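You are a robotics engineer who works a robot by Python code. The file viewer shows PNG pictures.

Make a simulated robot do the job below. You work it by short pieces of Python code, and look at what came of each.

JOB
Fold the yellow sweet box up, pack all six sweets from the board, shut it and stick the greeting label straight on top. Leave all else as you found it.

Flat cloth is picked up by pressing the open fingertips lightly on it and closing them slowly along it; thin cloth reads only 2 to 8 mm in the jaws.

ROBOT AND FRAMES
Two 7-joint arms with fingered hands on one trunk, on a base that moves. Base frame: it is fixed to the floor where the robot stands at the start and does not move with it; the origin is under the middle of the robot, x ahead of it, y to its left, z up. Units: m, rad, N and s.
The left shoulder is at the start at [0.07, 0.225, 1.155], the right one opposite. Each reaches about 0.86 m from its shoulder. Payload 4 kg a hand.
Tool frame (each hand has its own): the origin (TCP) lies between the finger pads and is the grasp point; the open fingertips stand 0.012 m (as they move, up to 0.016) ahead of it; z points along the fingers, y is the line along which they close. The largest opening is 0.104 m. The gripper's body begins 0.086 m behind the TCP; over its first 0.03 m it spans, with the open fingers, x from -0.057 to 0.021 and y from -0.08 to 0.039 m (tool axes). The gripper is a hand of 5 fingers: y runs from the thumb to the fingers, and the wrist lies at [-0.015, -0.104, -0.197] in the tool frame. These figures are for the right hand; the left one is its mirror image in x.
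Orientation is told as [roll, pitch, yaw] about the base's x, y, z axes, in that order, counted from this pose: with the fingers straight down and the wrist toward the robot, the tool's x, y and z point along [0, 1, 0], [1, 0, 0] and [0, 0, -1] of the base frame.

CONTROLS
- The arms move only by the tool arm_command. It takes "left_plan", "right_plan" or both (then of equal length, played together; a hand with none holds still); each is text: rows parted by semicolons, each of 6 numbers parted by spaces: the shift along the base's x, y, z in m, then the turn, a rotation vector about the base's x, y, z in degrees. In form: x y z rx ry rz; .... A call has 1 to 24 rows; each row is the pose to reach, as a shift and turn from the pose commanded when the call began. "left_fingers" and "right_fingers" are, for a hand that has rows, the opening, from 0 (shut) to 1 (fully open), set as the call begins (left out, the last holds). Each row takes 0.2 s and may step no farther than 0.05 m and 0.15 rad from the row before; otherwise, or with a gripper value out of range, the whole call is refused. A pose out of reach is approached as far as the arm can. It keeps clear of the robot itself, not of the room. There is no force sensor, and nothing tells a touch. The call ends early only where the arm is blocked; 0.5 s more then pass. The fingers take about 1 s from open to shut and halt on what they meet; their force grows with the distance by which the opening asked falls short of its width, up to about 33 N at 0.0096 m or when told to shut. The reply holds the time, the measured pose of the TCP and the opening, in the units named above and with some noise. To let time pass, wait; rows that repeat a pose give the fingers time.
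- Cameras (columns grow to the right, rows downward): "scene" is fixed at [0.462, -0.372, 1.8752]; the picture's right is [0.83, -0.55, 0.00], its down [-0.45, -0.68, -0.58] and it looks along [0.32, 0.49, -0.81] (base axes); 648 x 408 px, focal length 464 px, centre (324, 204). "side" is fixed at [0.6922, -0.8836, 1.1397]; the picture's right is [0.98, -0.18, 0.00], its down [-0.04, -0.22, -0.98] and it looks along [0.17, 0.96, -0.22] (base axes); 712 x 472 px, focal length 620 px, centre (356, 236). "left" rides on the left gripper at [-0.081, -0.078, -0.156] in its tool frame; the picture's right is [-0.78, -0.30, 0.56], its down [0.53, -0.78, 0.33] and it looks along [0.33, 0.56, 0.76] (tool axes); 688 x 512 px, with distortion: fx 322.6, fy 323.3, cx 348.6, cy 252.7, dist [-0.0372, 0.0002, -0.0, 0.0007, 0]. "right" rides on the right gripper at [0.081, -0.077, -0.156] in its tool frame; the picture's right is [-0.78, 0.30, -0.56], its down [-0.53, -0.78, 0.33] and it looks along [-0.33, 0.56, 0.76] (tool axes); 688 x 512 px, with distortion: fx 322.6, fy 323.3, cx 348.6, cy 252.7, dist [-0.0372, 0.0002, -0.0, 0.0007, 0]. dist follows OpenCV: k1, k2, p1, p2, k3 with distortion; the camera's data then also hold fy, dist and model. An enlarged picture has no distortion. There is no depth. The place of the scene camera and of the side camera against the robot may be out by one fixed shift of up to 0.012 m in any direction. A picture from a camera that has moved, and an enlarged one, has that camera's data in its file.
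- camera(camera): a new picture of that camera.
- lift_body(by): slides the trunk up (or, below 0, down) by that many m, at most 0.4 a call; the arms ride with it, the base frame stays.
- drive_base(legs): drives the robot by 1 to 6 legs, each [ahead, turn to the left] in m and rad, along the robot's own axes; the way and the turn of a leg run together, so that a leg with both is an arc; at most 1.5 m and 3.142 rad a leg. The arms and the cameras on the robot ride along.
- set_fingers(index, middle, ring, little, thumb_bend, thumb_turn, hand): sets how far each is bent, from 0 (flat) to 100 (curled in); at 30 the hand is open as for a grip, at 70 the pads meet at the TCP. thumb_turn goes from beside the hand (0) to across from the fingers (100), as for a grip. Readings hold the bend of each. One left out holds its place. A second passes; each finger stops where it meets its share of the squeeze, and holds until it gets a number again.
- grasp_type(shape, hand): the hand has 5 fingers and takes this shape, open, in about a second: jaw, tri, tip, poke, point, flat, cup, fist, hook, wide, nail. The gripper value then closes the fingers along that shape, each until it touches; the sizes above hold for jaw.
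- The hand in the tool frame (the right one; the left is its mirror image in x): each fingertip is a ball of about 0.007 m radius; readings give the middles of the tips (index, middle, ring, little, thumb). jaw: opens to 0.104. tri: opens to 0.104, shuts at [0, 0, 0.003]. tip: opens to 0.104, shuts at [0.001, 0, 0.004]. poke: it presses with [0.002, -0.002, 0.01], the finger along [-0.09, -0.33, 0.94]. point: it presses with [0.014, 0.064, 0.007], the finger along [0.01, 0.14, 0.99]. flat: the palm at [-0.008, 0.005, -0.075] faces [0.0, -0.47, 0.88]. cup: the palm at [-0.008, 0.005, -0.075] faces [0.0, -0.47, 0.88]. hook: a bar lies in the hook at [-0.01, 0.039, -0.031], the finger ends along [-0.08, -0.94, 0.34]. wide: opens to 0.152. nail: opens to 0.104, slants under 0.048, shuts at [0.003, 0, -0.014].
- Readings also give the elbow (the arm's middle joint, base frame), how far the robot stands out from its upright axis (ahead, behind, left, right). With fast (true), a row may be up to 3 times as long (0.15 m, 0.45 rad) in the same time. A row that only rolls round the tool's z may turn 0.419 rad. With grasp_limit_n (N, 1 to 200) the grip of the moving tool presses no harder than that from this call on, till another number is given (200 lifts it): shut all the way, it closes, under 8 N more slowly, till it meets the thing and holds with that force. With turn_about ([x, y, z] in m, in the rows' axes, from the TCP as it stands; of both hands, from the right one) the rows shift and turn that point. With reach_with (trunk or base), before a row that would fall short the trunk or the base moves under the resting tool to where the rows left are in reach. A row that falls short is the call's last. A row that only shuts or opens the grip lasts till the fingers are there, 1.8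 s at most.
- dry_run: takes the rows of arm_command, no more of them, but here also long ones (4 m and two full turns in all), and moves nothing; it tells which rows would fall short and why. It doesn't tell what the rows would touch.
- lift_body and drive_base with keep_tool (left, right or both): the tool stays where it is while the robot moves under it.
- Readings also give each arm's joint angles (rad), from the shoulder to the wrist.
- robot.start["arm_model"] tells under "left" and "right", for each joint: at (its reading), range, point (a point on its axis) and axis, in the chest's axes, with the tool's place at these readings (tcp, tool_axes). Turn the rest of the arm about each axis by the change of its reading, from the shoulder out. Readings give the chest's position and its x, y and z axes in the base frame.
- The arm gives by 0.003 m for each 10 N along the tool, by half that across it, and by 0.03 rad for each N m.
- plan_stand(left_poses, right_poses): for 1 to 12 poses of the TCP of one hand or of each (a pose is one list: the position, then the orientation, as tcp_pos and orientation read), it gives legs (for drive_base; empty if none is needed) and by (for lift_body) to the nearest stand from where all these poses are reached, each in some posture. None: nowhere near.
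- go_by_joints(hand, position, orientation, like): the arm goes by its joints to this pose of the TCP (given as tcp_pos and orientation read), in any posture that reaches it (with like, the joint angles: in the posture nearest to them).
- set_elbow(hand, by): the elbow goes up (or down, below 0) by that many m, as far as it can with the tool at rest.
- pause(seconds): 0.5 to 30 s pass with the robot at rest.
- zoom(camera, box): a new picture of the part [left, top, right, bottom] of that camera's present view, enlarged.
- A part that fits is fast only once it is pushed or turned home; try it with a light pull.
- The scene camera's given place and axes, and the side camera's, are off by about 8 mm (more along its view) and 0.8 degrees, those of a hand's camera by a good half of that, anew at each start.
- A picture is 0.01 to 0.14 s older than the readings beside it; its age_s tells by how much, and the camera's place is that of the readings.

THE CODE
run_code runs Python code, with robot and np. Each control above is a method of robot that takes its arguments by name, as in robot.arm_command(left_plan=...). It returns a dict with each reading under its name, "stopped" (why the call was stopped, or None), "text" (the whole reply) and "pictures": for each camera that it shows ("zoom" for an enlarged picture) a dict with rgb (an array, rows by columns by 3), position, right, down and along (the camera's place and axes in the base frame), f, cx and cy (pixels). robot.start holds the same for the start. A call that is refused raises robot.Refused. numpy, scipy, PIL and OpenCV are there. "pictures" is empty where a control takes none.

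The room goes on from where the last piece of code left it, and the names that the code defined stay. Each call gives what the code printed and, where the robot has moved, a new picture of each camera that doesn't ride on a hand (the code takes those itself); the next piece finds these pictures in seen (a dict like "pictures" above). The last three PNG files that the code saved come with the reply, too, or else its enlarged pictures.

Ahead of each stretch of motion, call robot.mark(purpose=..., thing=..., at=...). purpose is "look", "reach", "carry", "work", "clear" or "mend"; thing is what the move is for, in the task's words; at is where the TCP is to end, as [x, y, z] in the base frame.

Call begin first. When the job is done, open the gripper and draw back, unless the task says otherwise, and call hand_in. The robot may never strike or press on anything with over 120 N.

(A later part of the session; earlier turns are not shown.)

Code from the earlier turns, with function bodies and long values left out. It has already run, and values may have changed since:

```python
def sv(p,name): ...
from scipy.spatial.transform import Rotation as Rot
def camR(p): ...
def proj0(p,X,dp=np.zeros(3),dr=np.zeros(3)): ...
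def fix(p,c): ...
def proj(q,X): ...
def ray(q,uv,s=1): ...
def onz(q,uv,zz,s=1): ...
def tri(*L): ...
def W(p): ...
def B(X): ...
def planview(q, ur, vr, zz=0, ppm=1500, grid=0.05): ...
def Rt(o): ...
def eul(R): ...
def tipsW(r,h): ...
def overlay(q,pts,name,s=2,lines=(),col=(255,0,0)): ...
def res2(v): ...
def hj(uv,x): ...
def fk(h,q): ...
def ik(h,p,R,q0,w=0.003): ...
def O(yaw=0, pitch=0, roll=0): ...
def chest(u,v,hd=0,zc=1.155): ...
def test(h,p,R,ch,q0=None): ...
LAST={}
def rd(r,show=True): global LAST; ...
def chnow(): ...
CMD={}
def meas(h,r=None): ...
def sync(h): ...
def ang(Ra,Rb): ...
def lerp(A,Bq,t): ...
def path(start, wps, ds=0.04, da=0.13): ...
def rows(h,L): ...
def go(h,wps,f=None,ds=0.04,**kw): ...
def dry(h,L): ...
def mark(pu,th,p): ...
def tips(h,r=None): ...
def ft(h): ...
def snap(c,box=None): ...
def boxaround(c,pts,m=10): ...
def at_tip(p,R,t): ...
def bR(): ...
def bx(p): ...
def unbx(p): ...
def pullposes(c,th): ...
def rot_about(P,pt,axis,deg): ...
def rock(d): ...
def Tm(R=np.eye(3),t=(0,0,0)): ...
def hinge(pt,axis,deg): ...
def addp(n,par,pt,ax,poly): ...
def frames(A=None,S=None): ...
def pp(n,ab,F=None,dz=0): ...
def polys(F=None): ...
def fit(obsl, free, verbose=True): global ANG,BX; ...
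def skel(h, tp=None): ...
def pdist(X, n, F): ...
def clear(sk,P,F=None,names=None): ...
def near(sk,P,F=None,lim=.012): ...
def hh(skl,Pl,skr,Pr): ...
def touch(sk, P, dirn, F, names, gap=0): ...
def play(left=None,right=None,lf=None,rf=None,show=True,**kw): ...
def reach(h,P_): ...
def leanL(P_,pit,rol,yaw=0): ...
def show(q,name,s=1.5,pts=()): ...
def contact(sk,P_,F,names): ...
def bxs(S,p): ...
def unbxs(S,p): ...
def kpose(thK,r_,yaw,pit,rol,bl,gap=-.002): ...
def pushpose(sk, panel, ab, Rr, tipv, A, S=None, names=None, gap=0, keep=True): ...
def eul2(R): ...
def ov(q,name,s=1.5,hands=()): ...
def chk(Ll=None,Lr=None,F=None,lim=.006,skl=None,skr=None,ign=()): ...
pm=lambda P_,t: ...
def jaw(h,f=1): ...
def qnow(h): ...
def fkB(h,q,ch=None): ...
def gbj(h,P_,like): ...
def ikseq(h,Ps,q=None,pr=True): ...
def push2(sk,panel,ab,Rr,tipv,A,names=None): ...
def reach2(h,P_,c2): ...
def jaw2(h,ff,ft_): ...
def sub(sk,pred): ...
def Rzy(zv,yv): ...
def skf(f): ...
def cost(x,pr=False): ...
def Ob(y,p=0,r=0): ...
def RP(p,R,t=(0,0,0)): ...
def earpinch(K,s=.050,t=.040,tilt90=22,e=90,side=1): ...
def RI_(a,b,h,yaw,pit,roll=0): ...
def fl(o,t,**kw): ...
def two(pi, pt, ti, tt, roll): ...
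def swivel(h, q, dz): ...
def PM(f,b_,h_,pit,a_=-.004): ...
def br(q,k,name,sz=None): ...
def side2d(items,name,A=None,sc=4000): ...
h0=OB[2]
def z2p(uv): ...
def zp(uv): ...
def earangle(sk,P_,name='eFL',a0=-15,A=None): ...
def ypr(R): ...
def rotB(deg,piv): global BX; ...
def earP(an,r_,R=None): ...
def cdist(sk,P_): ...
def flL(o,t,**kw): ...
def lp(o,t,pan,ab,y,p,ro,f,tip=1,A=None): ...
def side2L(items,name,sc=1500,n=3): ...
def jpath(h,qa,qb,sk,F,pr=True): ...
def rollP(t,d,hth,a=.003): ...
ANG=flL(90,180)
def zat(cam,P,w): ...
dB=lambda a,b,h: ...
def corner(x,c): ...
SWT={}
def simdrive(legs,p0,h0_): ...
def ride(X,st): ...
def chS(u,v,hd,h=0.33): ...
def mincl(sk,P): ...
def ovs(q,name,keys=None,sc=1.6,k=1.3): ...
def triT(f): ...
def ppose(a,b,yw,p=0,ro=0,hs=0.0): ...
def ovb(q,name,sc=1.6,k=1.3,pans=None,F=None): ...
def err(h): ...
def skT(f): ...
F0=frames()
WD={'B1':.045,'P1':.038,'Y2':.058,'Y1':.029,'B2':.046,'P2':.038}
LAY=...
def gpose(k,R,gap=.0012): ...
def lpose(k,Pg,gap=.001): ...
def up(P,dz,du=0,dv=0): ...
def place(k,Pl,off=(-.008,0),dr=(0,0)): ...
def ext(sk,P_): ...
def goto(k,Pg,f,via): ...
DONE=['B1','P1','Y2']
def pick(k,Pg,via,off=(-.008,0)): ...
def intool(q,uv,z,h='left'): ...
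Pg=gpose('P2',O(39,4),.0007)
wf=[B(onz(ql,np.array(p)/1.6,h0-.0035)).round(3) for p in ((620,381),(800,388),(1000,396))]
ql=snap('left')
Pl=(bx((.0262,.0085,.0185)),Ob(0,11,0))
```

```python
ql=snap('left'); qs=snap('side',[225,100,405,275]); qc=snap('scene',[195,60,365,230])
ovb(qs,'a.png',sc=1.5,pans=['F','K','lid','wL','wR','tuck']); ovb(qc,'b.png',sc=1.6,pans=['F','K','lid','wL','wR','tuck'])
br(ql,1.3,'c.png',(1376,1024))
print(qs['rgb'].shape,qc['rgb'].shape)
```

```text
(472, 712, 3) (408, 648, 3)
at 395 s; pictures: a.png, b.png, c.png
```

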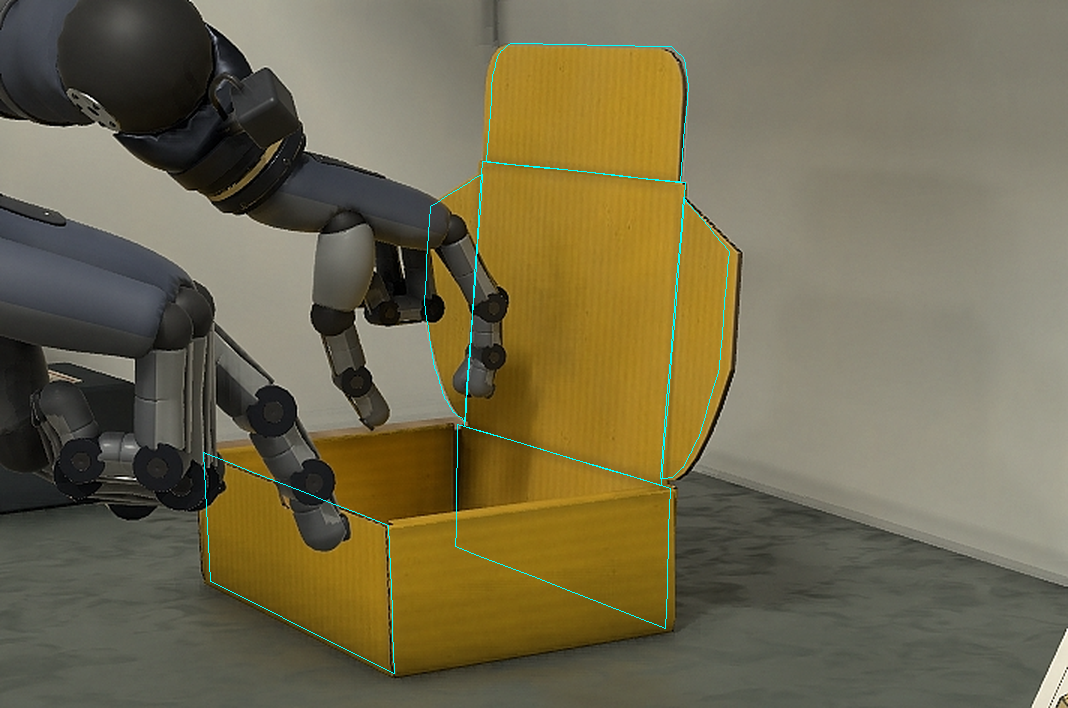

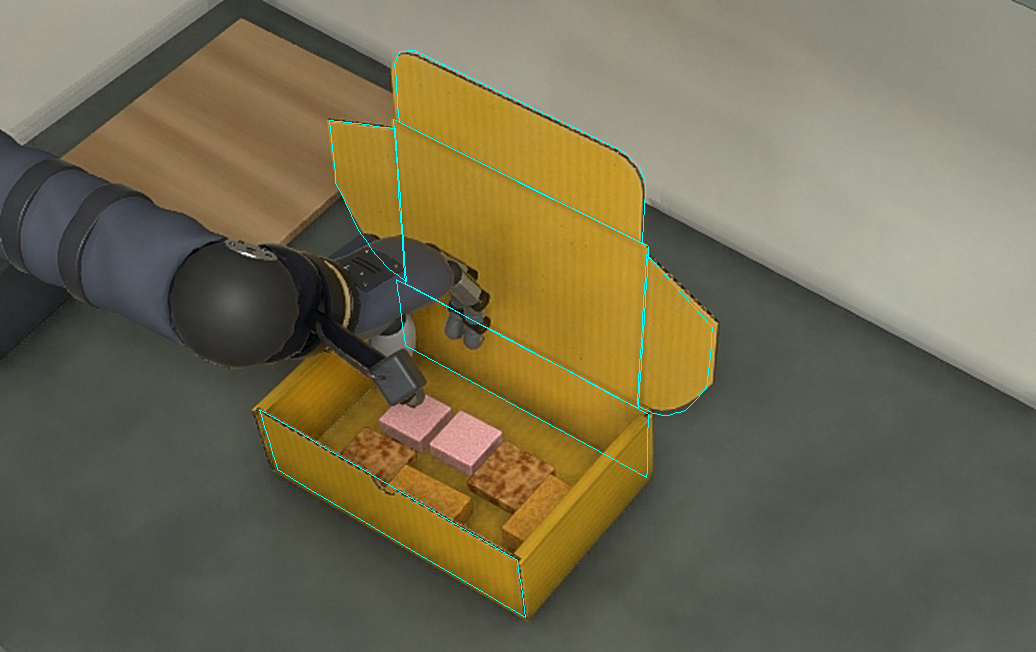

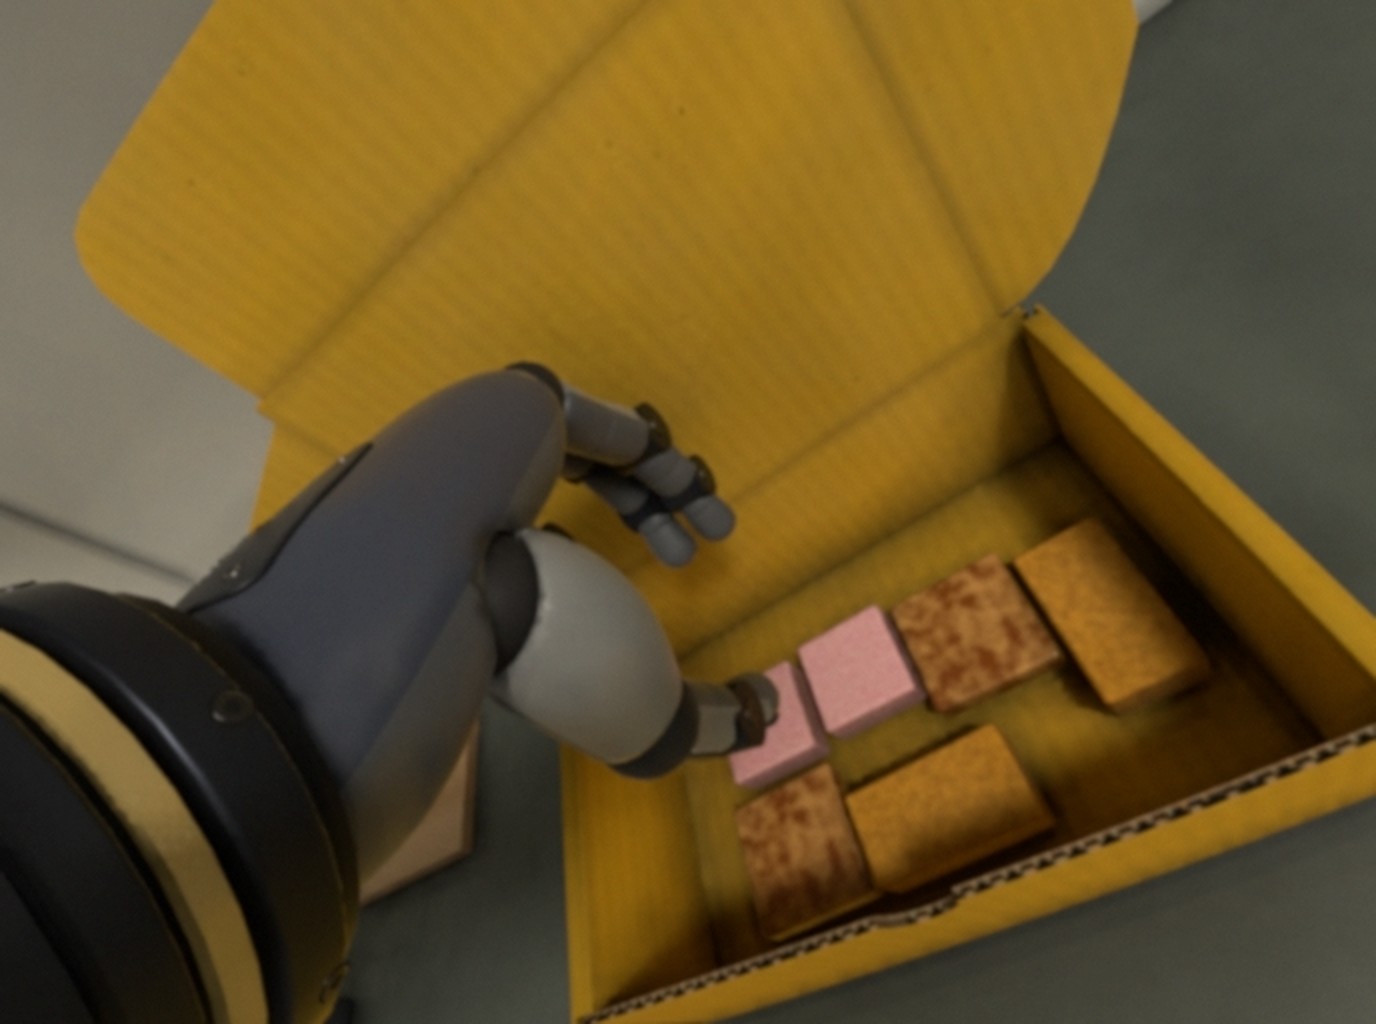

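```python
ANG['wR']=5.
def AA(**k):
    A=dict(ANG); A.update(k); return A
def triTh(h,f):
    t=triT(f)
    if h=='right': t=t*[-1,1,1]
    return t
def skTh(h,f):
    C,r_,t=skT(f)
    return (C*[-1,1,1] if h=='right' else C),r_,t
def lidang(th): return 180-ANG['K']-th      # th = opening angle above the horizontal
TH0=180-ANG['K']-ANG['lid']; print('lid open',TH0)
def wingP(h,phi,gam,th,sw=32,s=.105,d=.045,back=0,ups=0):
    sg=1 if h=='left' else -1; n='wL' if h=='left' else 'wR'
    F=frames(AA(**{n:phi,'lid':lidang(th)})); p=pp(n,(.147+s,sg*(.106+d)),F,-.0015)
    es=F['lid'][:3,0]; R=Rot.from_rotvec(es*np.radians(sg*gam)).as_matrix()@Ob(0,0,0)
    R=Rot.from_rotvec(es*np.radians(sg*gam)).as_matrix()@Rot.from_rotvec(bR()@np.array([0,-1,0])*np.radians(90-th)).as_matrix()@Ob(0,0,-sg*sw)
    return p-R@np.array([0,0,.0035+back]),R
def tuckP(psi,pit,th=None,x=.049,b=-.012,back=0):
    F=frames(AA(tuck=psi,lid=lidang(th or TH0))); p=pp('tuck',(.296+x,b),F,-.0015); R=Ob(0,pit,0)
    return p-R@np.array([0,0,.0035+back]),R
CH=chS(-.437,-.127,2)
def iks(h,Ps,q,ch):
    for P_ in Ps:
        q,e,el,wr=test(h,P_[0],P_[1],ch,q); print('  ',P_[0].round(3),ypr(P_[1]),q.round(2),round(e,4),'el',el.round(2),'wr',wr.round(2))
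    return q
print('R tuck'); q=iks('right',[(np.array([.05,-.25,.22]),O(15,15))]+[tuckP(0,22,back=.04)]+[tuckP(p,22+p*.46) for p in (0,40,80,112)],qnow('right'),CH)
seq=[(0,20,TH0),(30,38,TH0),(60,52,TH0),(93,64,TH0),(93,64,75),(93,64,60),(93,64,48)]
print('R wing'); iks('right',[wingP('right',*a) for a in seq],q,CH)
print('L wing'); iks('left',[wingP('left',*a) for a in seq],qnow('left'),CH)
skl=skTh('left',.03); skr=skTh('right',.03)
for a in seq:
    F=frames(AA(wL=a[0],wR=a[0],lid=lidang(a[2]),tuck=55)); Pl_=wingP('left',*a); Pr_=wingP('right',*a)
    print(a,hh(skl,Pl_,skr,Pr_),near(skl,Pl_,F,.025))
```

```text
lid open 96.42903526444977
R tuck
   [ 0.05 -0.25  0.22] [15. 15. -0.] [ 1.95  0.98 -1.77  2.38  0.92 -1.19  1.35] 0.0001 el [-0.16 -0.61  0.4 ] wr [-0.09 -0.3   0.38]
   [ 0.243 -0.066  0.306] [ 3. 22.  0.] [ 1.93  0.17 -1.71  1.38  0.94 -1.23  1.36] 0.0001 el [-0.05 -0.37  0.44] wr [ 0.07 -0.09  0.45]
   [ 0.258 -0.065  0.269] [ 3. 22.  0.] [ 1.87  0.15 -1.74  1.35  0.88 -1.18  1.39] 0.0 el [-0.04 -0.37  0.42] wr [ 0.09 -0.09  0.41]
   [ 0.224 -0.067  0.261] [ 3. 40.  0.] [ 1.82  0.22 -1.83  1.68  0.41 -1.35  1.75] 0.0001 el [-0.04 -0.39  0.41] wr [ 0.02 -0.09  0.34]
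   [ 0.204 -0.068  0.233] [ 3. 59.  0.] [ 1.72  0.18 -2.    1.78 -0.04 -1.58  1.99] 0.0 el [-0.03 -0.38  0.37] wr [-0.02 -0.09  0.25]
   [ 0.203 -0.068  0.205] [ 3. 74. -0.] [ 1.61  0.1  -2.16  1.66 -0.33 -1.74  2.13] 0.0 el [-0.03 -0.35  0.33] wr [-0.01 -0.09  0.16]
R wing
   [ 0.256 -0.206  0.177] [-17.  -6.  30.] [ 1.49  0.6  -1.38  1.46  1.1  -1.09  1.45] 0.0002 el [-0.07 -0.51  0.31] wr [ 0.14 -0.29  0.35]
   [ 0.232 -0.201  0.179] [-35.  -5.  28.] [ 1.51  0.56 -1.41  1.61  0.89 -1.36  1.91] 0.0 el [-0.06 -0.5   0.32] wr [ 0.1  -0.24  0.35]
   [ 0.215 -0.185  0.181] [-49.  -4.  27.] [ 1.53  0.45 -1.44  1.63  0.83 -1.61  2.19] 0.0 el [-0.05 -0.46  0.32] wr [ 0.08 -0.18  0.36]
   [ 0.207 -0.16   0.182] [-61.  -3.  26.] [ 1.55  0.29 -1.46  1.54  0.81 -1.8   2.39] 0.0 el [-0.04 -0.41  0.32] wr [ 0.07 -0.12  0.36]
   [ 0.169 -0.162  0.162] [-62.   7.  46.] [ 1.45  0.37 -1.61  1.89  0.42 -1.86  2.73] 0.0 el [-0.04 -0.44  0.29] wr [-0.02 -0.13  0.28]
   [ 0.147 -0.163  0.14 ] [-64.  13.  59.] [ 1.37  0.36 -1.78  1.97  0.09 -1.94  2.94] 0.0 el [-0.05 -0.44  0.26] wr [-0.07 -0.13  0.2 ]
   [ 0.135 -0.164  0.118] [-67.  17.  71.] [ 1.19  0.35 -1.81  1.92 -0.3  -1.99  2.96] 0.0001 el [-0.06 -0.43  0.21] wr [-0.09 -0.13  0.14]
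L wing
   [0.24  0.099 0.177] [ 23.  -6. -30.] [ 1.16  0.7  -0.86  1.49  0.98 -1.28  1.17] 0.0001 el [-0.14  0.31  0.24] wr [0.12 0.17 0.35]
   [0.217 0.092 0.179] [ 41.  -5. -28.] [ 1.15  0.68 -0.89  1.68  0.73 -1.51  1.6 ] 0.0 el [-0.13  0.3   0.23] wr [0.08 0.11 0.35]
   [0.202 0.074 0.181] [ 55.  -4. -27.] [ 1.18  0.58 -0.94  1.74  0.58 -1.75  1.87] 0.0 el [-0.11  0.28  0.23] wr [0.06 0.06 0.36]
   [0.197 0.049 0.182] [ 67.  -3. -26.] [ 1.21  0.45 -1.    1.69  0.48 -1.95  2.06] 0.0 el [-0.09  0.24  0.23] wr [ 0.07 -0.    0.36]
   [0.158 0.047 0.162] [ 68.   7. -46.] [ 1.03  0.58 -1.13  2.05  0.1  -1.87  2.33] 0.0 el [-0.13  0.27  0.19] wr [-0.03 -0.01  0.28]
   [0.137 0.046 0.14 ] [ 70.  13. -59.] [ 0.92  0.64 -1.29  2.12 -0.27 -1.8   2.53] 0.0 el [-0.16  0.29  0.17] wr [-0.07 -0.01  0.2 ]
   [0.124 0.045 0.118] [ 73.  17. -71.] [ 0.83  0.65 -1.43  2.08 -0.58 -1.76  2.72] 0.0 el [-0.18  0.29  0.15] wr [-0.09 -0.01  0.14]
(0, 20, np.float64(96.42903526444977)) (0.226, 'cam', 'cam') {'wL': (-0.0025, 'mid3')}
(30, 38, np.float64(96.42903526444977)) (0.163, 'cam', 'cam') {'wL': (-0.0006, 'mid3')}
(60, 52, np.float64(96.42903526444977)) (0.095, 'cam', 'cam') {'wL': (-0.0006, 'idx3')}
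(93, 64, np.float64(96.42903526444977)) (0.021, 'cam', 'cam') {'tuck': (0.0191, 'thenar'), 'wL': (-0.0044, 'idx3')}
(93, 64, 75) (0.021, 'cam', 'cam') {'tuck': (0.0191, 'thenar'), 'wL': (-0.0044, 'idx3')}
(93, 64, 60) (0.021, 'cam', 'cam') {'tuck': (0.0191, 'thenar'), 'wL': (-0.0044, 'idx3')}
(93, 64, 48) (0.021, 'cam', 'cam') {'F': (0.0214, 'lit2'), 'tuck': (0.0191, 'thenar'), 'eFL': (0.0241, 'lit2'), 'oL': (0.0205, 'lit2'), 'bL': (0.0204, 'lit2'), 'iL': (0.0231, 'lit2'), 'wL': (-0.0044, 'idx3')}
at 395 s; pictures: none, as the robot has not moved
```

```python
def cupP(h,th,tb,td,sw=40,yw=-28,s=.112,f=.40):
    # thumb ball centre at (outboard tb, forward td) from the wing hinge, at lid length s
    sg=1 if h=='left' else -1
    F=frames(AA(lid=lidang(th))); p=pp('lid',(.147+s,sg*(.106+tb)),F,td-.0015)
    R=Rot.from_rotvec(bR()@np.array([0,-1,0])*np.radians(90-th)).as_matrix()@Ob(sg*yw,0,-sg*sw)
    return p-R@triTh(h,f)[4],R
for sw in (25,40):
    print('sw',sw)
    seqc=[(TH0,.047,.016),(TH0,.007,.040),(80,.007,.04),(65,.007,.04),(50,.007,.04),(35,.009,.04)]
    iks('left',[cupP('left',*a,sw=sw) for a in seqc],np.array([1.16,1.2,-1.2,1.49,1.2,-1.,.6]),CH)
    iks('right',[cupP('right',*a,sw=sw) for a in seqc],np.array([1.49,.9,-1.38,1.46,1.1,-1.,.8]),CH)
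    for a,ph in zip(seqc,(40,92,92,92,92,90)):
        F=frames(AA(wL=ph,wR=ph,lid=lidang(a[0]),tuck=55)); print(a,near(skTh('left',.4),cupP('left',*a,sw=sw),F,.02))
```

```text
sw 25
   [0.252 0.087 0.182] [-25.  -6. -28.] [ 1.41  0.49 -0.99  0.79  1.65 -1.36 -0.08] 0.0002 el [-0.08  0.25  0.29] wr [0.22 0.22 0.36]
   [0.23  0.046 0.185] [-25.  -6. -28.] [ 1.37  0.53 -1.    1.02  1.62 -1.31  0.1 ] 0.0 el [-0.09  0.26  0.28] wr [0.2  0.18 0.36]
   [0.198 0.045 0.18 ] [-25.   9. -20.] [ 1.2   0.75 -0.96  1.5   1.47 -1.05  0.21] 0.0001 el [-0.14  0.32  0.25] wr [0.11 0.18 0.34]
   [0.17  0.043 0.168] [-27.  22. -13.] [ 1.03  0.9  -0.92  1.8   1.25 -0.79  0.28] 0.0001 el [-0.19  0.35  0.23] wr [0.05 0.17 0.3 ]
   [0.147 0.042 0.148] [-32.  35.  -3.] [ 0.76  0.97 -0.82  1.99  0.89 -0.55  0.37] 0.0001 el [-0.24  0.37  0.2 ] wr [-0.01  0.17  0.25]
   [0.129 0.043 0.124] [-40.  46.   9.] [ 0.38  0.9  -0.58  2.05  0.54 -0.32  0.32] 0.0001 el [-0.29  0.36  0.14] wr [-0.05  0.17  0.18]
   [ 0.266 -0.193  0.182] [31. -6. 28.] [ 1.44  0.34 -1.08  0.79  1.65 -1.27  0.03] 0.0002 el [-0.04 -0.43  0.3 ] wr [ 0.25 -0.33  0.36]
   [ 0.241 -0.154  0.185] [31. -6. 28.] [ 1.42  0.36 -1.11  0.98  1.61 -1.23  0.2 ] 0.0 el [-0.04 -0.44  0.29] wr [ 0.22 -0.29  0.36]
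   [ 0.208 -0.156  0.18 ] [31.  9. 20.] [ 1.29  0.57 -1.1   1.47  1.37 -0.99  0.37] 0.0001 el [-0.08 -0.5   0.26] wr [ 0.14 -0.29  0.34]
   [ 0.18  -0.157  0.168] [33. 22. 13.] [ 1.14  0.69 -1.07  1.77  1.03 -0.81  0.51] 0.0001 el [-0.11 -0.54  0.23] wr [ 0.07 -0.3   0.3 ]
   [ 0.157 -0.159  0.148] [38. 35.  3.] [ 0.89  0.74 -0.97  1.97  0.61 -0.67  0.6 ] 0.0001 el [-0.15 -0.55  0.18] wr [ 0.02 -0.3   0.25]
   [ 0.14  -0.162  0.124] [46. 46. -9.] [ 0.56  0.7  -0.81  2.03  0.21 -0.48  0.57] 0.0001 el [-0.2  -0.55  0.12] wr [-0.02 -0.3   0.18]
(np.float64(96.42903526444977), 0.047, 0.016) {'wL': (0.0087, 'th2')}
(np.float64(96.42903526444977), 0.007, 0.04) {'lid': (-0.0021, 'idx3'), 'tuck': (0.0121, 'idx2'), 'wL': (-0.0009, 'th2')}
(80, 0.007, 0.04) {'lid': (-0.0021, 'idx3'), 'tuck': (0.0121, 'idx2'), 'wL': (-0.0009, 'th2')}
(65, 0.007, 0.04) {'lid': (-0.0021, 'idx3'), 'tuck': (0.0121, 'idx2'), 'wL': (-0.0009, 'th2')}
(50, 0.007, 0.04) {'lid': (-0.0021, 'idx3'), 'tuck': (0.0121, 'idx2'), 'wL': (-0.0009, 'th2')}
(35, 0.009, 0.04) {'lid': (-0.0021, 'idx3'), 'tuck': (0.0121, 'idx2'), 'wL': (-0.0003, 'th2')}
sw 40
   [0.252 0.088 0.182] [-25.  -6. -43.] [ 1.39  0.42 -0.85  0.55  1.75 -1.44 -0.16] 0.0004 el [-0.08  0.23  0.29] wr [0.23 0.26 0.33]
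   [0.23  0.047 0.184] [-25.  -6. -43.] [ 1.29  0.49 -0.85  0.87  1.74 -1.36  0.05] 0.0001 el [-0.09  0.25  0.26] wr [0.21 0.22 0.33]
   [0.198 0.045 0.18 ] [-25.   9. -35.] [ 1.09  0.69 -0.78  1.34  1.68 -1.11  0.07] 0.0001 el [-0.14  0.31  0.22] wr [0.14 0.21 0.31]
   [0.171 0.044 0.167] [-27.  22. -28.] [ 0.9   0.82 -0.72  1.63  1.61 -0.85 -0.01] 0.0 el [-0.19  0.34  0.2 ] wr [0.08 0.21 0.28]
   [0.147 0.043 0.148] [-32.  35. -18.] [ 0.68  0.91 -0.66  1.81  1.55 -0.58 -0.18] 0.0 el [-0.24  0.36  0.17] wr [0.03 0.21 0.24]
   [0.13  0.044 0.124] [-40.  46.  -6.] [ 0.41  0.88 -0.51  1.89  1.66 -0.38 -0.61] 0.0001 el [-0.28  0.35  0.14] wr [-0.01  0.21  0.18]
   [ 0.267 -0.194  0.182] [31. -6. 43.] [ 1.39  0.3  -0.93  0.6   1.76 -1.33 -0.04] 0.0003 el [-0.04 -0.42  0.28] wr [ 0.26 -0.37  0.33]
   [ 0.241 -0.155  0.184] [31. -6. 43.] [ 1.33  0.34 -0.95  0.86  1.73 -1.26  0.14] 0.0001 el [-0.05 -0.43  0.27] wr [ 0.24 -0.33  0.33]
   [ 0.208 -0.157  0.18 ] [31.  9. 35.] [ 1.17  0.54 -0.92  1.34  1.59 -1.01  0.21] 0.0001 el [-0.08 -0.5   0.23] wr [ 0.17 -0.33  0.31]
   [ 0.181 -0.158  0.167] [33. 22. 28.] [ 1.02  0.66 -0.9   1.63  1.42 -0.78  0.21] 0.0 el [-0.12 -0.53  0.2 ] wr [ 0.11 -0.33  0.28]
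   [ 0.158 -0.159  0.148] [38. 35. 18.] [ 0.84  0.74 -0.87  1.82  1.21 -0.54  0.16] 0.0 el [-0.15 -0.55  0.17] wr [ 0.05 -0.34  0.24]
   [ 0.14  -0.162  0.124] [46. 46.  6.] [ 0.65  0.78 -0.85  1.9   1.03 -0.28  0.04] 0.0 el [-0.19 -0.56  0.14] wr [ 0.02 -0.34  0.18]
(np.float64(96.42903526444977), 0.047, 0.016) {'wL': (0.0087, 'th2')}
(np.float64(96.42903526444977), 0.007, 0.04) {'lid': (-0.0016, 'idx3'), 'tuck': (0.0157, 'idx2'), 'wL': (-0.0009, 'th2')}
(80, 0.007, 0.04) {'lid': (-0.0016, 'idx3'), 'tuck': (0.0157, 'idx2'), 'wL': (-0.0009, 'th2')}
(65, 0.007, 0.04) {'lid': (-0.0016, 'idx3'), 'tuck': (0.0157, 'idx2'), 'wL': (-0.0009, 'th2')}
(50, 0.007, 0.04) {'lid': (-0.0016, 'idx3'), 'tuck': (0.0157, 'idx2'), 'wL': (-0.0009, 'th2')}
(35, 0.009, 0.04) {'lid': (-0.0016, 'idx3'), 'tuck': (0.0157, 'idx2'), 'wL': (-0.0003, 'th2')}
at 395 s; pictures: none, as the robot has not moved
```

```python
F0=frames()
Pw=wingP('left',0,18,TH0,sw=36,back=.055); print(Pw[0],ypr(Pw[1]))
L=path(CMD['left'],[((.14,.02,.15),O(8,6,-10)),((.165,.11,.215),O(16,-2,-27)),Pw],.045,.13)
sk=skTh('left',.36); print(len(L),[(i,near(sk,P_,F0,.025)) for i,P_ in enumerate(L) if near(sk,P_,F0,.025)])
ikseq('left',L[::2]+[L[-1]]); dry('left',L)
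iks('left',[Pw],np.array([1.2,1.3,-1.2,1.6,1.2,-1.3,1.1]),chS(-.437,-.127,-15)); iks('left',[Pw],np.array([1.3,.9,-1.2,1.6,1.2,-1.3,1.1]),chS(-.437,-.127,-2))
```

```text
[0.2334 0.1298 0.222 ] [ 21.  -6. -34.]
7 [(5, {'wL': (0.0239, 'idx3')})]
   [ 0.87  1.59 -0.98  2.36  0.71 -1.34  1.58] 0.0 [-0.07  0.3   0.33] 0.281
   [ 1.    1.94 -1.06  2.33  1.03 -0.97  1.51] 0.0001 [-0.17  0.34  0.4 ] 0.291
   [ 1.15  2.1  -1.14  2.13  1.46 -0.83  1.21] 0.0001 [-0.22  0.35  0.4 ] 0.344
   [ 1.16  1.94 -1.13  1.85  1.58 -0.83  1.15] 0.0 [-0.17  0.34  0.38] 0.416
   [ 1.16  1.94 -1.13  1.85  1.58 -0.83  1.15] 0.0 [-0.17  0.34  0.38] 0.416
dry left 7 every row is in reach
   [0.233 0.13  0.222] [ 21.  -6. -34.] [ 1.28  1.39 -1.06  1.73  1.36 -1.06  1.21] 0.0 el [-0.16  0.36  0.32] wr [0.11 0.21 0.39]
   [0.233 0.13  0.222] [ 21.  -6. -34.] [ 1.34  0.98 -1.06  1.55  1.26 -1.14  1.16] 0.0 el [-0.15  0.35  0.29] wr [0.11 0.21 0.39]
at 395 s; pictures: scene, side
```

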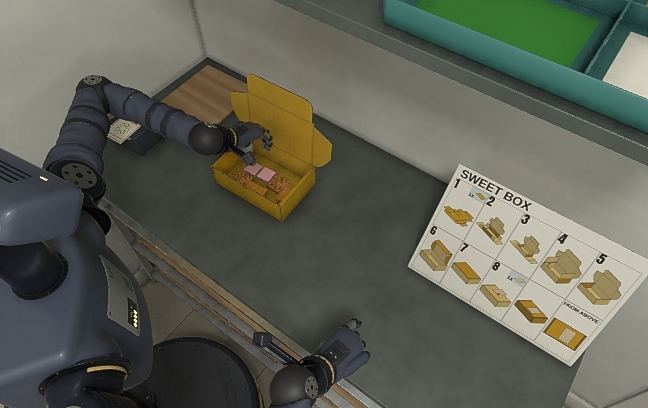

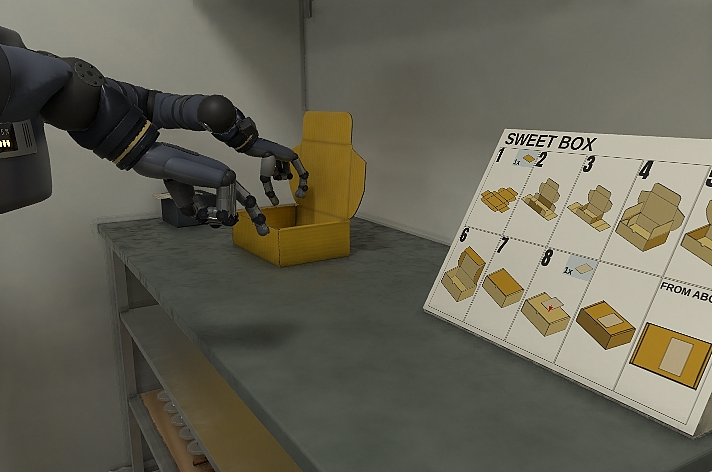

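```python
mark('reach','left wing of the lid',Pw[0])
r=play(left=L,lf=.36,grasp_limit_n=16,show=False); print(play.ok,err('left').round(4),B(LAST['left_elbow']).round(2))
if play.ok:
    mark('reach','tuck flap of the lid',(0.04,-0.32,0.14))
    r=rd(robot.drive_base(legs=[[0,.555]],keep_tool='left')); sync('left'); sync('right')
    print(B(np.r_[LAST['robot x, y, heading'][:2],0])[:2], np.degrees(LAST['robot x, y, heading'][2])-19.45)
    r=rd(robot.grasp_type(shape='tri',hand='right'),False); ft('right')
ovb(snap('left'),'a.png',pans=['lid','wL','tuck','K'])
```

```text
True [-0.0014 -0.0004  0.002 ] [-0.18  0.34  0.4 ]
t 402.9 stopped: None chest [-0.436 -0.128  0.33 ]
  left [0.2342 0.1285 0.2244] ypr [ 21.   -6.  -33.8] w 0.0376 q [ 1.24  0.85 -0.87  1.52  1.16 -1.24  1.12] el [-0.15  0.34  0.27]
  right [ 0.0346 -0.3235  0.1394] ypr [25.7 10.   0.2] w 0.0963 q [ 1.81  1.25 -1.89  2.34  0.94 -0.84  0.92] el [-0.24 -0.66  0.35]
[-0.4394 -0.1275] 0.14515659347415522
right tri [31.0, 35.0, 97.0, 98.0, 32.0, 98.0] [[0.0089, 0.0578, 0.0032], [-0.0085, 0.0528, 0.0041], [-0.0232, -0.0093, -0.0578], [-0.036, -0.009, -0.0645], [0.0007, -0.0563, 0.0032]]
at 404 s; pictures: scene, side, a.png
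```

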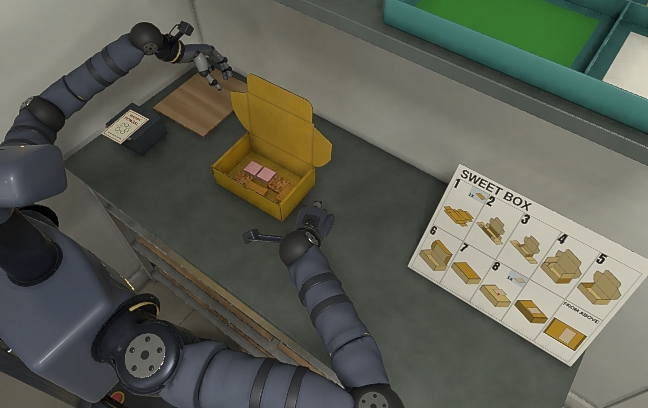

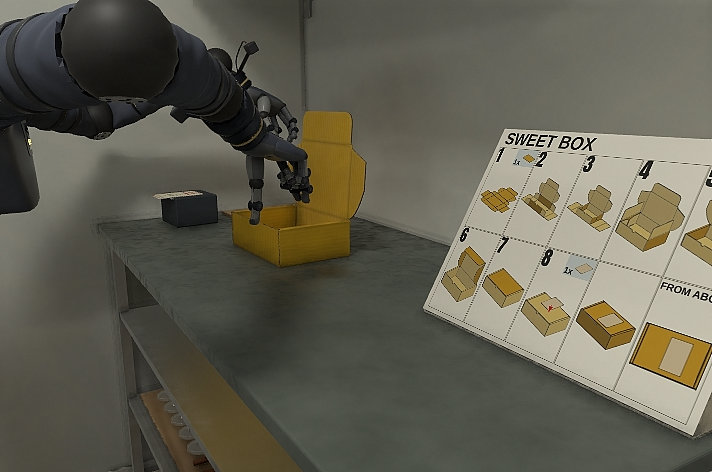

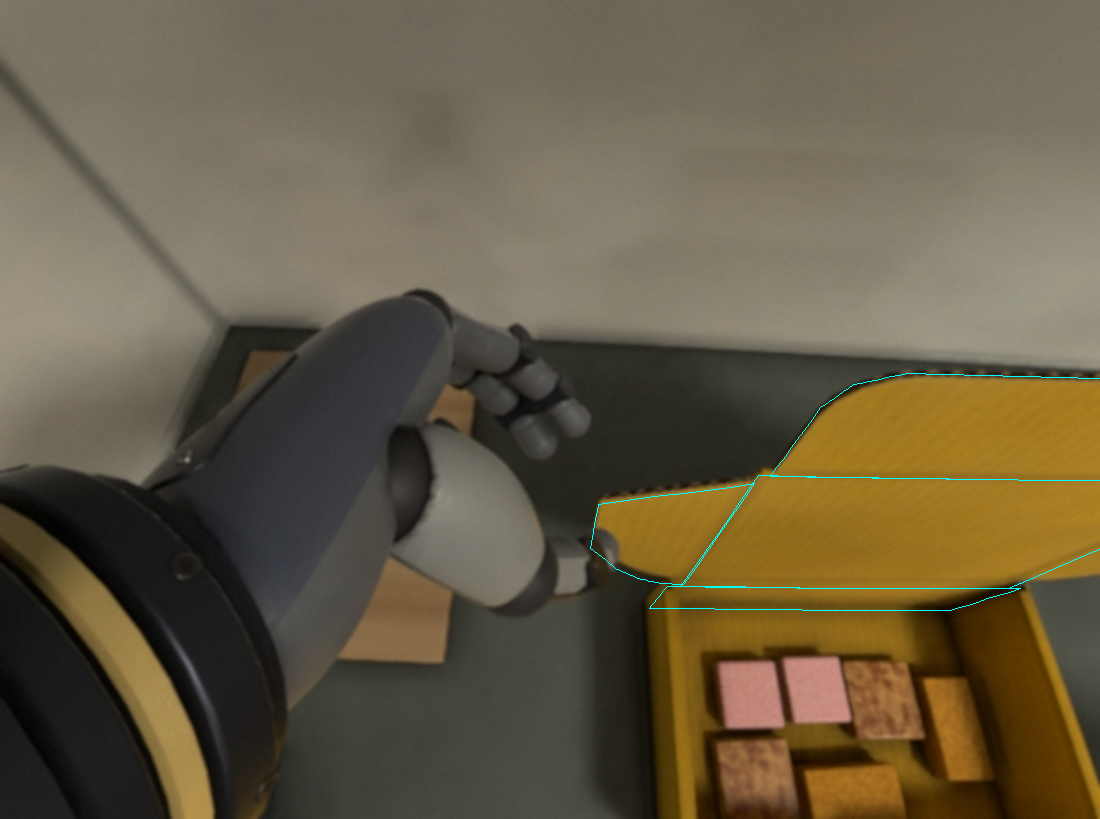

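```python
Pt0=tuckP(0,20); Pt=up(Pt0,.032,-.002)
L=path(CMD['right'],[((.10,-.22,.225),O(18,14)),((.185,-.10,.295),O(7,19)),Pt],.045,.13)+path(Pt,[Pt0],.016)
skr=skTh('right',.34); skl=skTh('left',.36)
print(len(L),[(i,near(skr,P_,F0,.012)) for i,P_ in enumerate(L) if near(skr,P_,F0,.012)], min(hh(skl,CMD['left'],skr,P_) for P_ in L))
def tuckrows():
    out=[]
    for psi,pit,th in ((2,22,94.5),(8,25,93.5),(17,29,94),(27,34,94.5),(38,39,95),(49,44,95),(60,49,95),(71,54,95),(82,59,95),(93,64,95),(103,69,95),(111,73,95)):
        out.append(tuckP(psi,pit,th))
    return out
LT=tuckrows(); print(min(hh(skl,CMD['left'],skr,P_) for P_ in LT), near(skTh('right',.03),LT[-1],frames(AA(tuck=111,lid=lidang(95))),.02))
ikseq('right',[L[3],L[-1],LT[5],LT[-1]]); dry('right',L+LT)
```

```text
13 [] (0.072, 'cam', 'cam')
(0.081, 'cam', 'cam') {'tuck': (-0.0058, 'th2')}
   [ 1.91  0.8  -1.75  2.14  0.97 -1.09  1.24] 0.0 [-0.13 -0.58  0.41] 0.342
   [ 1.87  0.1  -1.73  1.28  0.93 -1.16  1.34] 0.0001 [-0.05 -0.36  0.42] 0.537
   [ 1.79  0.18 -1.84  1.71  0.31 -1.4   1.8 ] 0.0001 [-0.04 -0.39  0.4 ] 0.451
   [ 1.61  0.06 -2.15  1.65 -0.32 -1.73  2.13] 0.0001 [-0.03 -0.35  0.33] 0.464
dry right 25 every row is in reach
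at 404 s; pictures: scene, side
```

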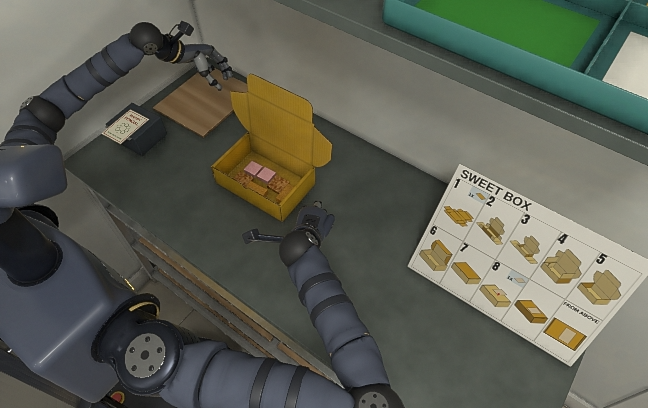

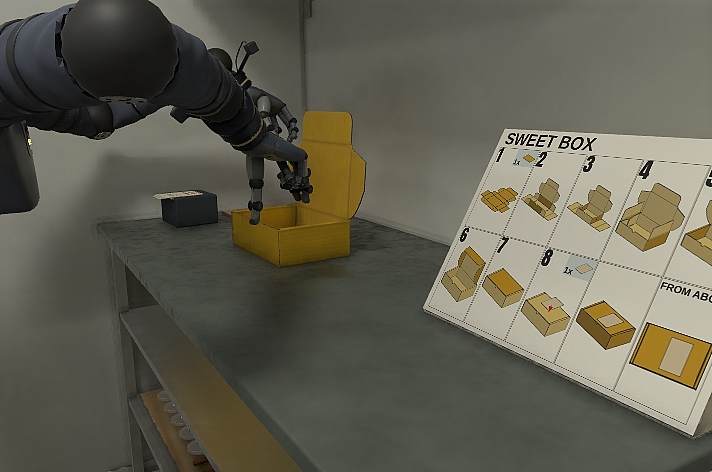

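```python
mark('reach','tuck flap of the lid',Pt0[0])
r=play(right=L,rf=.34,grasp_limit_n=16); ft('right')
br(zat('side',Pt0[0]+[-.03,0,-.02],130),1.3,'a.png'); ovb(snap('right'),'b.png',pans=['lid','tuck'])
```

```text
t 407.1 stopped: None chest [-0.437 -0.128  0.331]
  left [0.2341 0.1286 0.2245] ypr [ 21.1  -5.9 -34. ] w 0.0376 q [ 1.24  0.85 -0.87  1.52  1.16 -1.24  1.12] el [-0.15  0.34  0.27]
  right [ 0.2564 -0.0642  0.2695] ypr [ 3.  20.  -0.2] w 0.0356 q [ 1.86  0.1  -1.71  1.28  0.92 -1.18  1.33] el [-0.05 -0.36  0.42]
  err right [-0.0014  0.0007  0.    ] [-0.2 -0.   0. ]
right tri [56.0, 56.0, 95.0, 96.0, 56.0, 100.0] [[0.0084, 0.0252, 0.0045], [-0.0091, 0.0242, 0.0039], [-0.0252, -0.0077, -0.0547], [-0.0359, -0.0086, -0.0612], [0.0006, -0.026, 0.0029]]
at 407 s; pictures: scene, side, a.png, b.png
```

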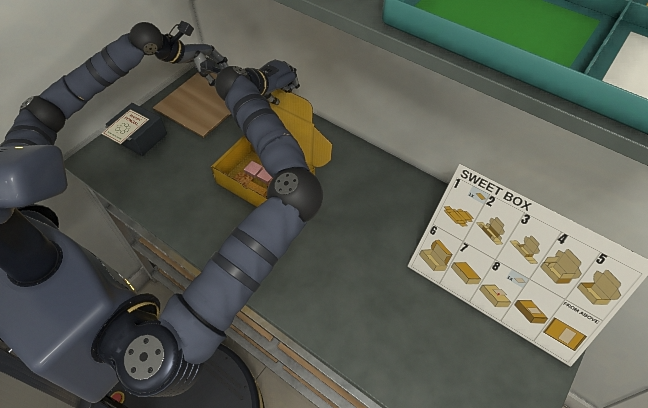

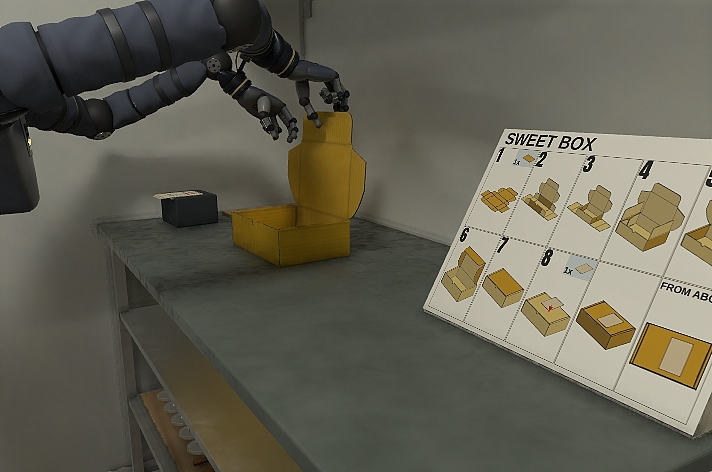

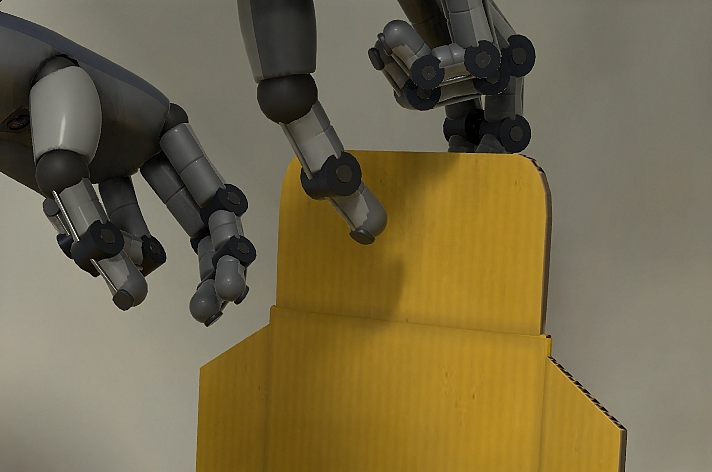

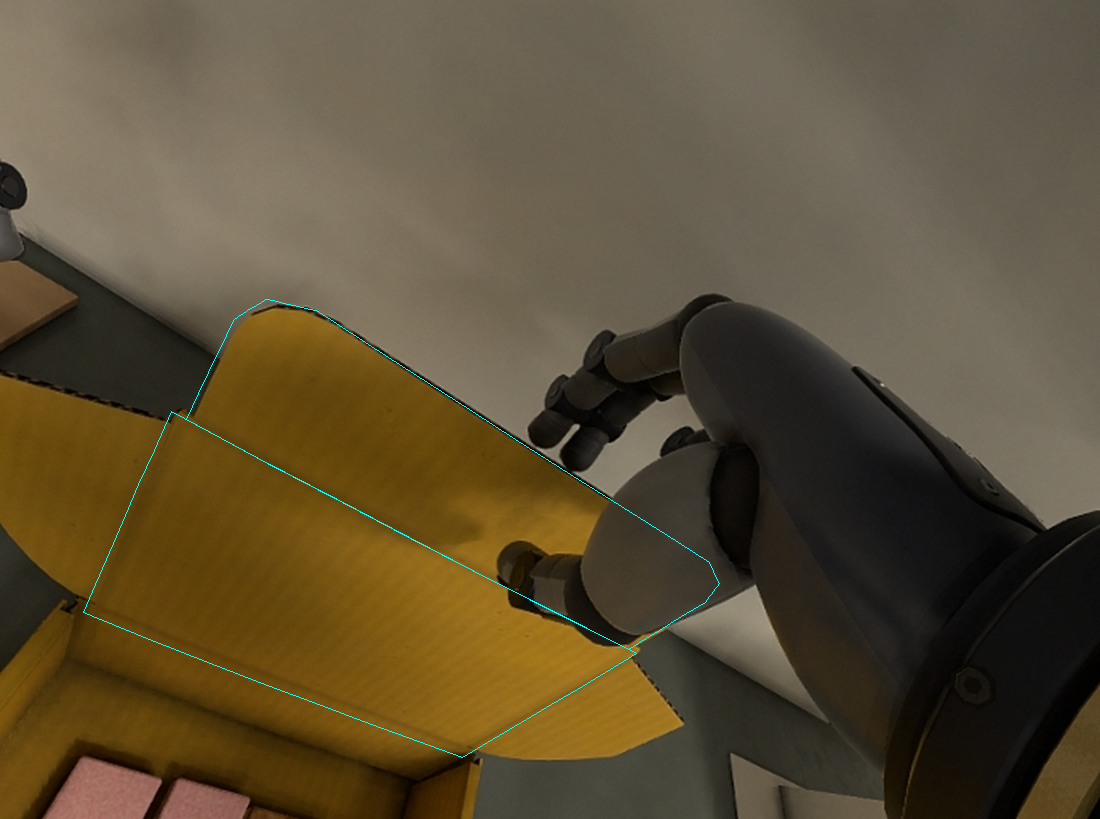

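```python
TS=((2,22,94.5),(8,26,93.5),(17,31,94),(27,36,94.5),(38,42,95),(49,48,95),(60,54,95),(71,60,95),(82,66,95),(93,72,95),(103,77,95),(111,81,95))
LT=[tuckP(*a) for a in TS]
print(near(skTh('right',.03),LT[-1],frames(AA(tuck=111,lid=lidang(95))),.04)); ikseq('right',[LT[-1]])
mark('work','fold the tuck flap',LT[-1][0])
r=play(right=[Pt0],rf=0,grasp_limit_n=18,show=False); print(LAST['right_gripper_width']); ft('right')
br(zat('side',Pt0[0]+[-.03,0,-.02],130),1.3,'a.png')
r=play(right=LT[:5]); ft('right')
ovb(snap('side',[225,80,405,275]),'b.png',sc=1.4,pans=['F','K','lid','wL','wR','tuck'],F=frames(AA(tuck=38,lid=lidang(95))))
```

```text
{'lid': (0.0361, 'idx3'), 'tuck': (-0.0042, 'th2')}
   [ 1.61 -0.01 -2.27  1.56 -0.37 -1.82  2.23] 0.0001 [-0.04 -0.33  0.33] 0.483
0.0003
right tri [71.0, 70.0, 100.0, 100.0, 69.0, 100.0] [[0.0087, 0.0052, 0.0032], [-0.0102, 0.0056, 0.0044], [-0.0234, -0.0074, -0.0613], [-0.0365, -0.0077, -0.0681], [0.0001, -0.0077, 0.0027]]
t 411.2 stopped: None chest [-0.437 -0.128  0.331]
  left [0.2336 0.1282 0.2249] ypr [ 21.1  -5.8 -33.9] w 0.0376 q [ 1.24  0.85 -0.87  1.52  1.16 -1.24  1.12] el [-0.15  0.34  0.27]
  right [ 0.218  -0.0654  0.2676] ypr [ 3.  42.2  0.2] w 0.0003 q [ 1.86  0.17 -1.87  1.68  0.41 -1.34  1.8 ] el [-0.05 -0.39  0.42]
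  err right [-0.0028  0.0014  0.006 ] [ 0.1 -0.2  0.2]
right tri [70.0, 70.0, 100.0, 100.0, 69.0, 100.0] [[0.0093, 0.0062, 0.0033], [-0.0097, 0.0054, 0.0057], [-0.0256, -0.0045, -0.0651], [-0.0366, -0.0061, -0.0697], [0.0005, -0.007, 0.0023]]
at 411 s; pictures: scene, side, a.png, b.png
```

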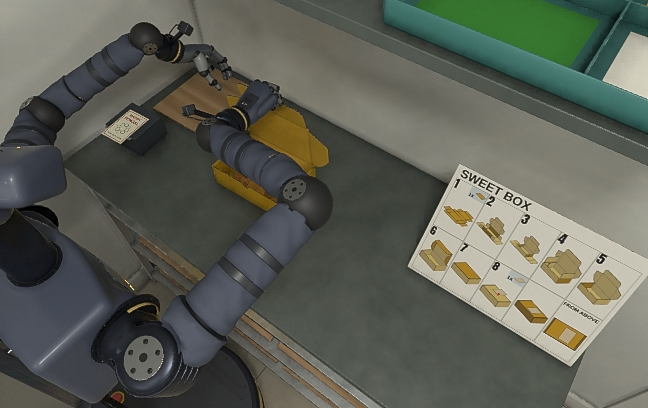

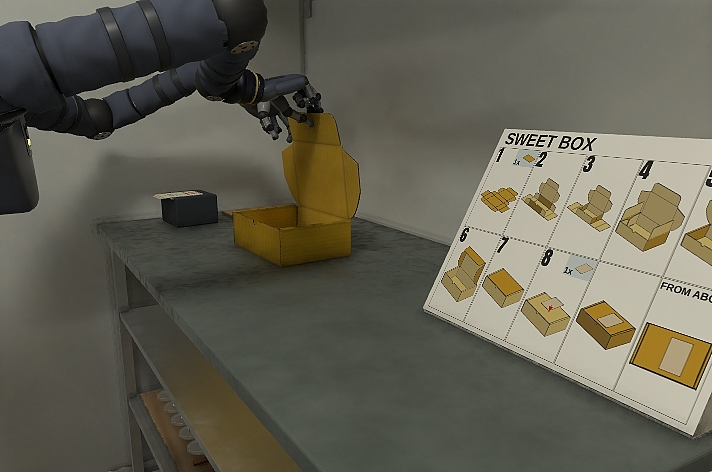

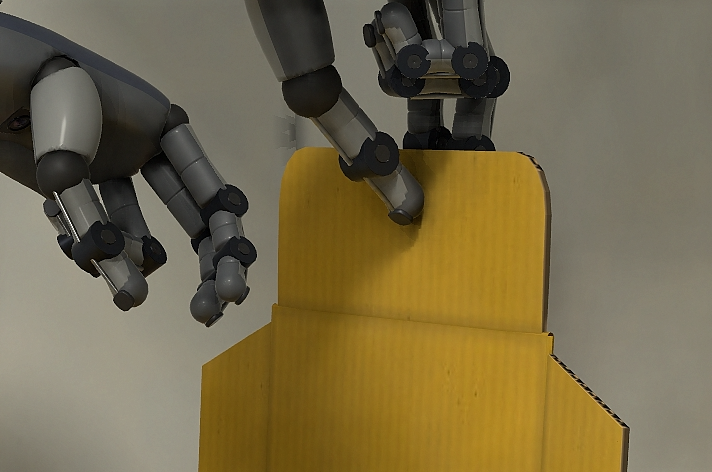

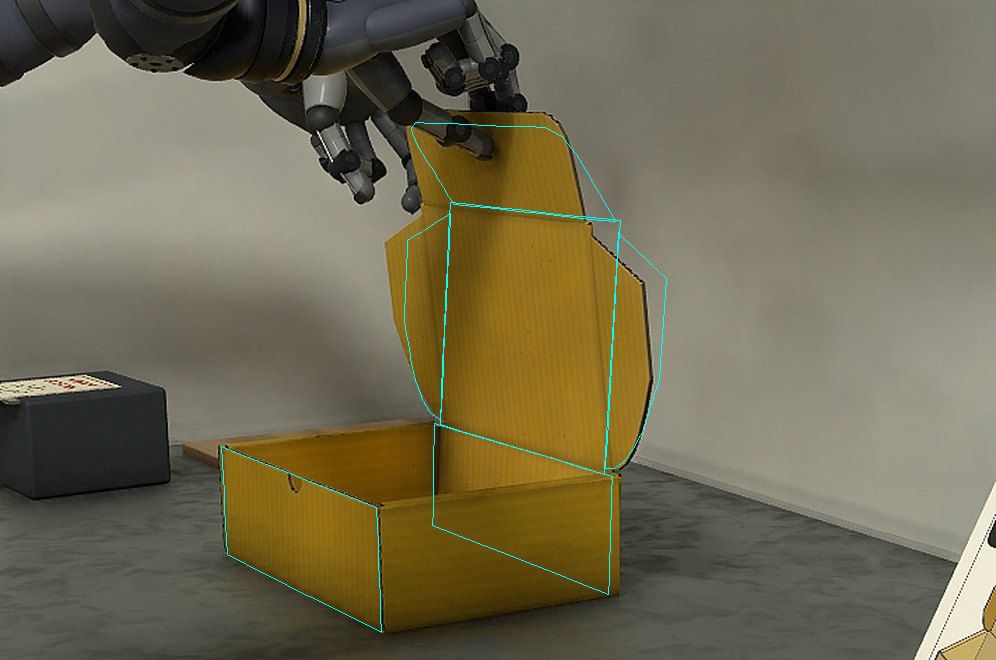

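```python
qs=snap('side',[225,80,405,275]); s=1.4
fit([(qs,s,'lid',(.296,-.107),(588,223)),(qs,s,'lid',(.296,.107),(423,206)),(qs,s,'tuck',(.343,-.102),(569,138)),(qs,s,'wR',(.267,-.168),(642,284)),(qs,s,'wL',(.267,.168),(385,243)),(qs,s,'F',(-.147,-.1155),(379,507),-.003),(qs,s,'F',(-.147,.1155),(221,445),-.003)],['lid','tuck','u'])
print(180-87-ANG['lid'], ANG['tuck'])
F=frames(); Ti=np.linalg.inv(F['tuck']); print([(Ti@np.r_[t,1])[:3].round(4) for t in tips('right')[[0,1,4]]])
br(zat('side',meas('right')[0],70),1.5,'a.png'); br(zat('left',meas('right')[0],260),1.5,'b.png')
```

```text
{'lid': np.float64(7.7), 'tuck': np.float64(5.6), 'u': np.float64(160.6)} res mm [0.4 1.9 1.9 1.  1.1 0.7 1.3]
85.31868925479064 5.624308365154248
[array([ 0.3472, -0.001 , -0.007 ]), array([ 0.3447, -0.02  , -0.0076]), array([ 0.3411, -0.0098,  0.0047])]
at 411 s; pictures: a.png, b.png
```

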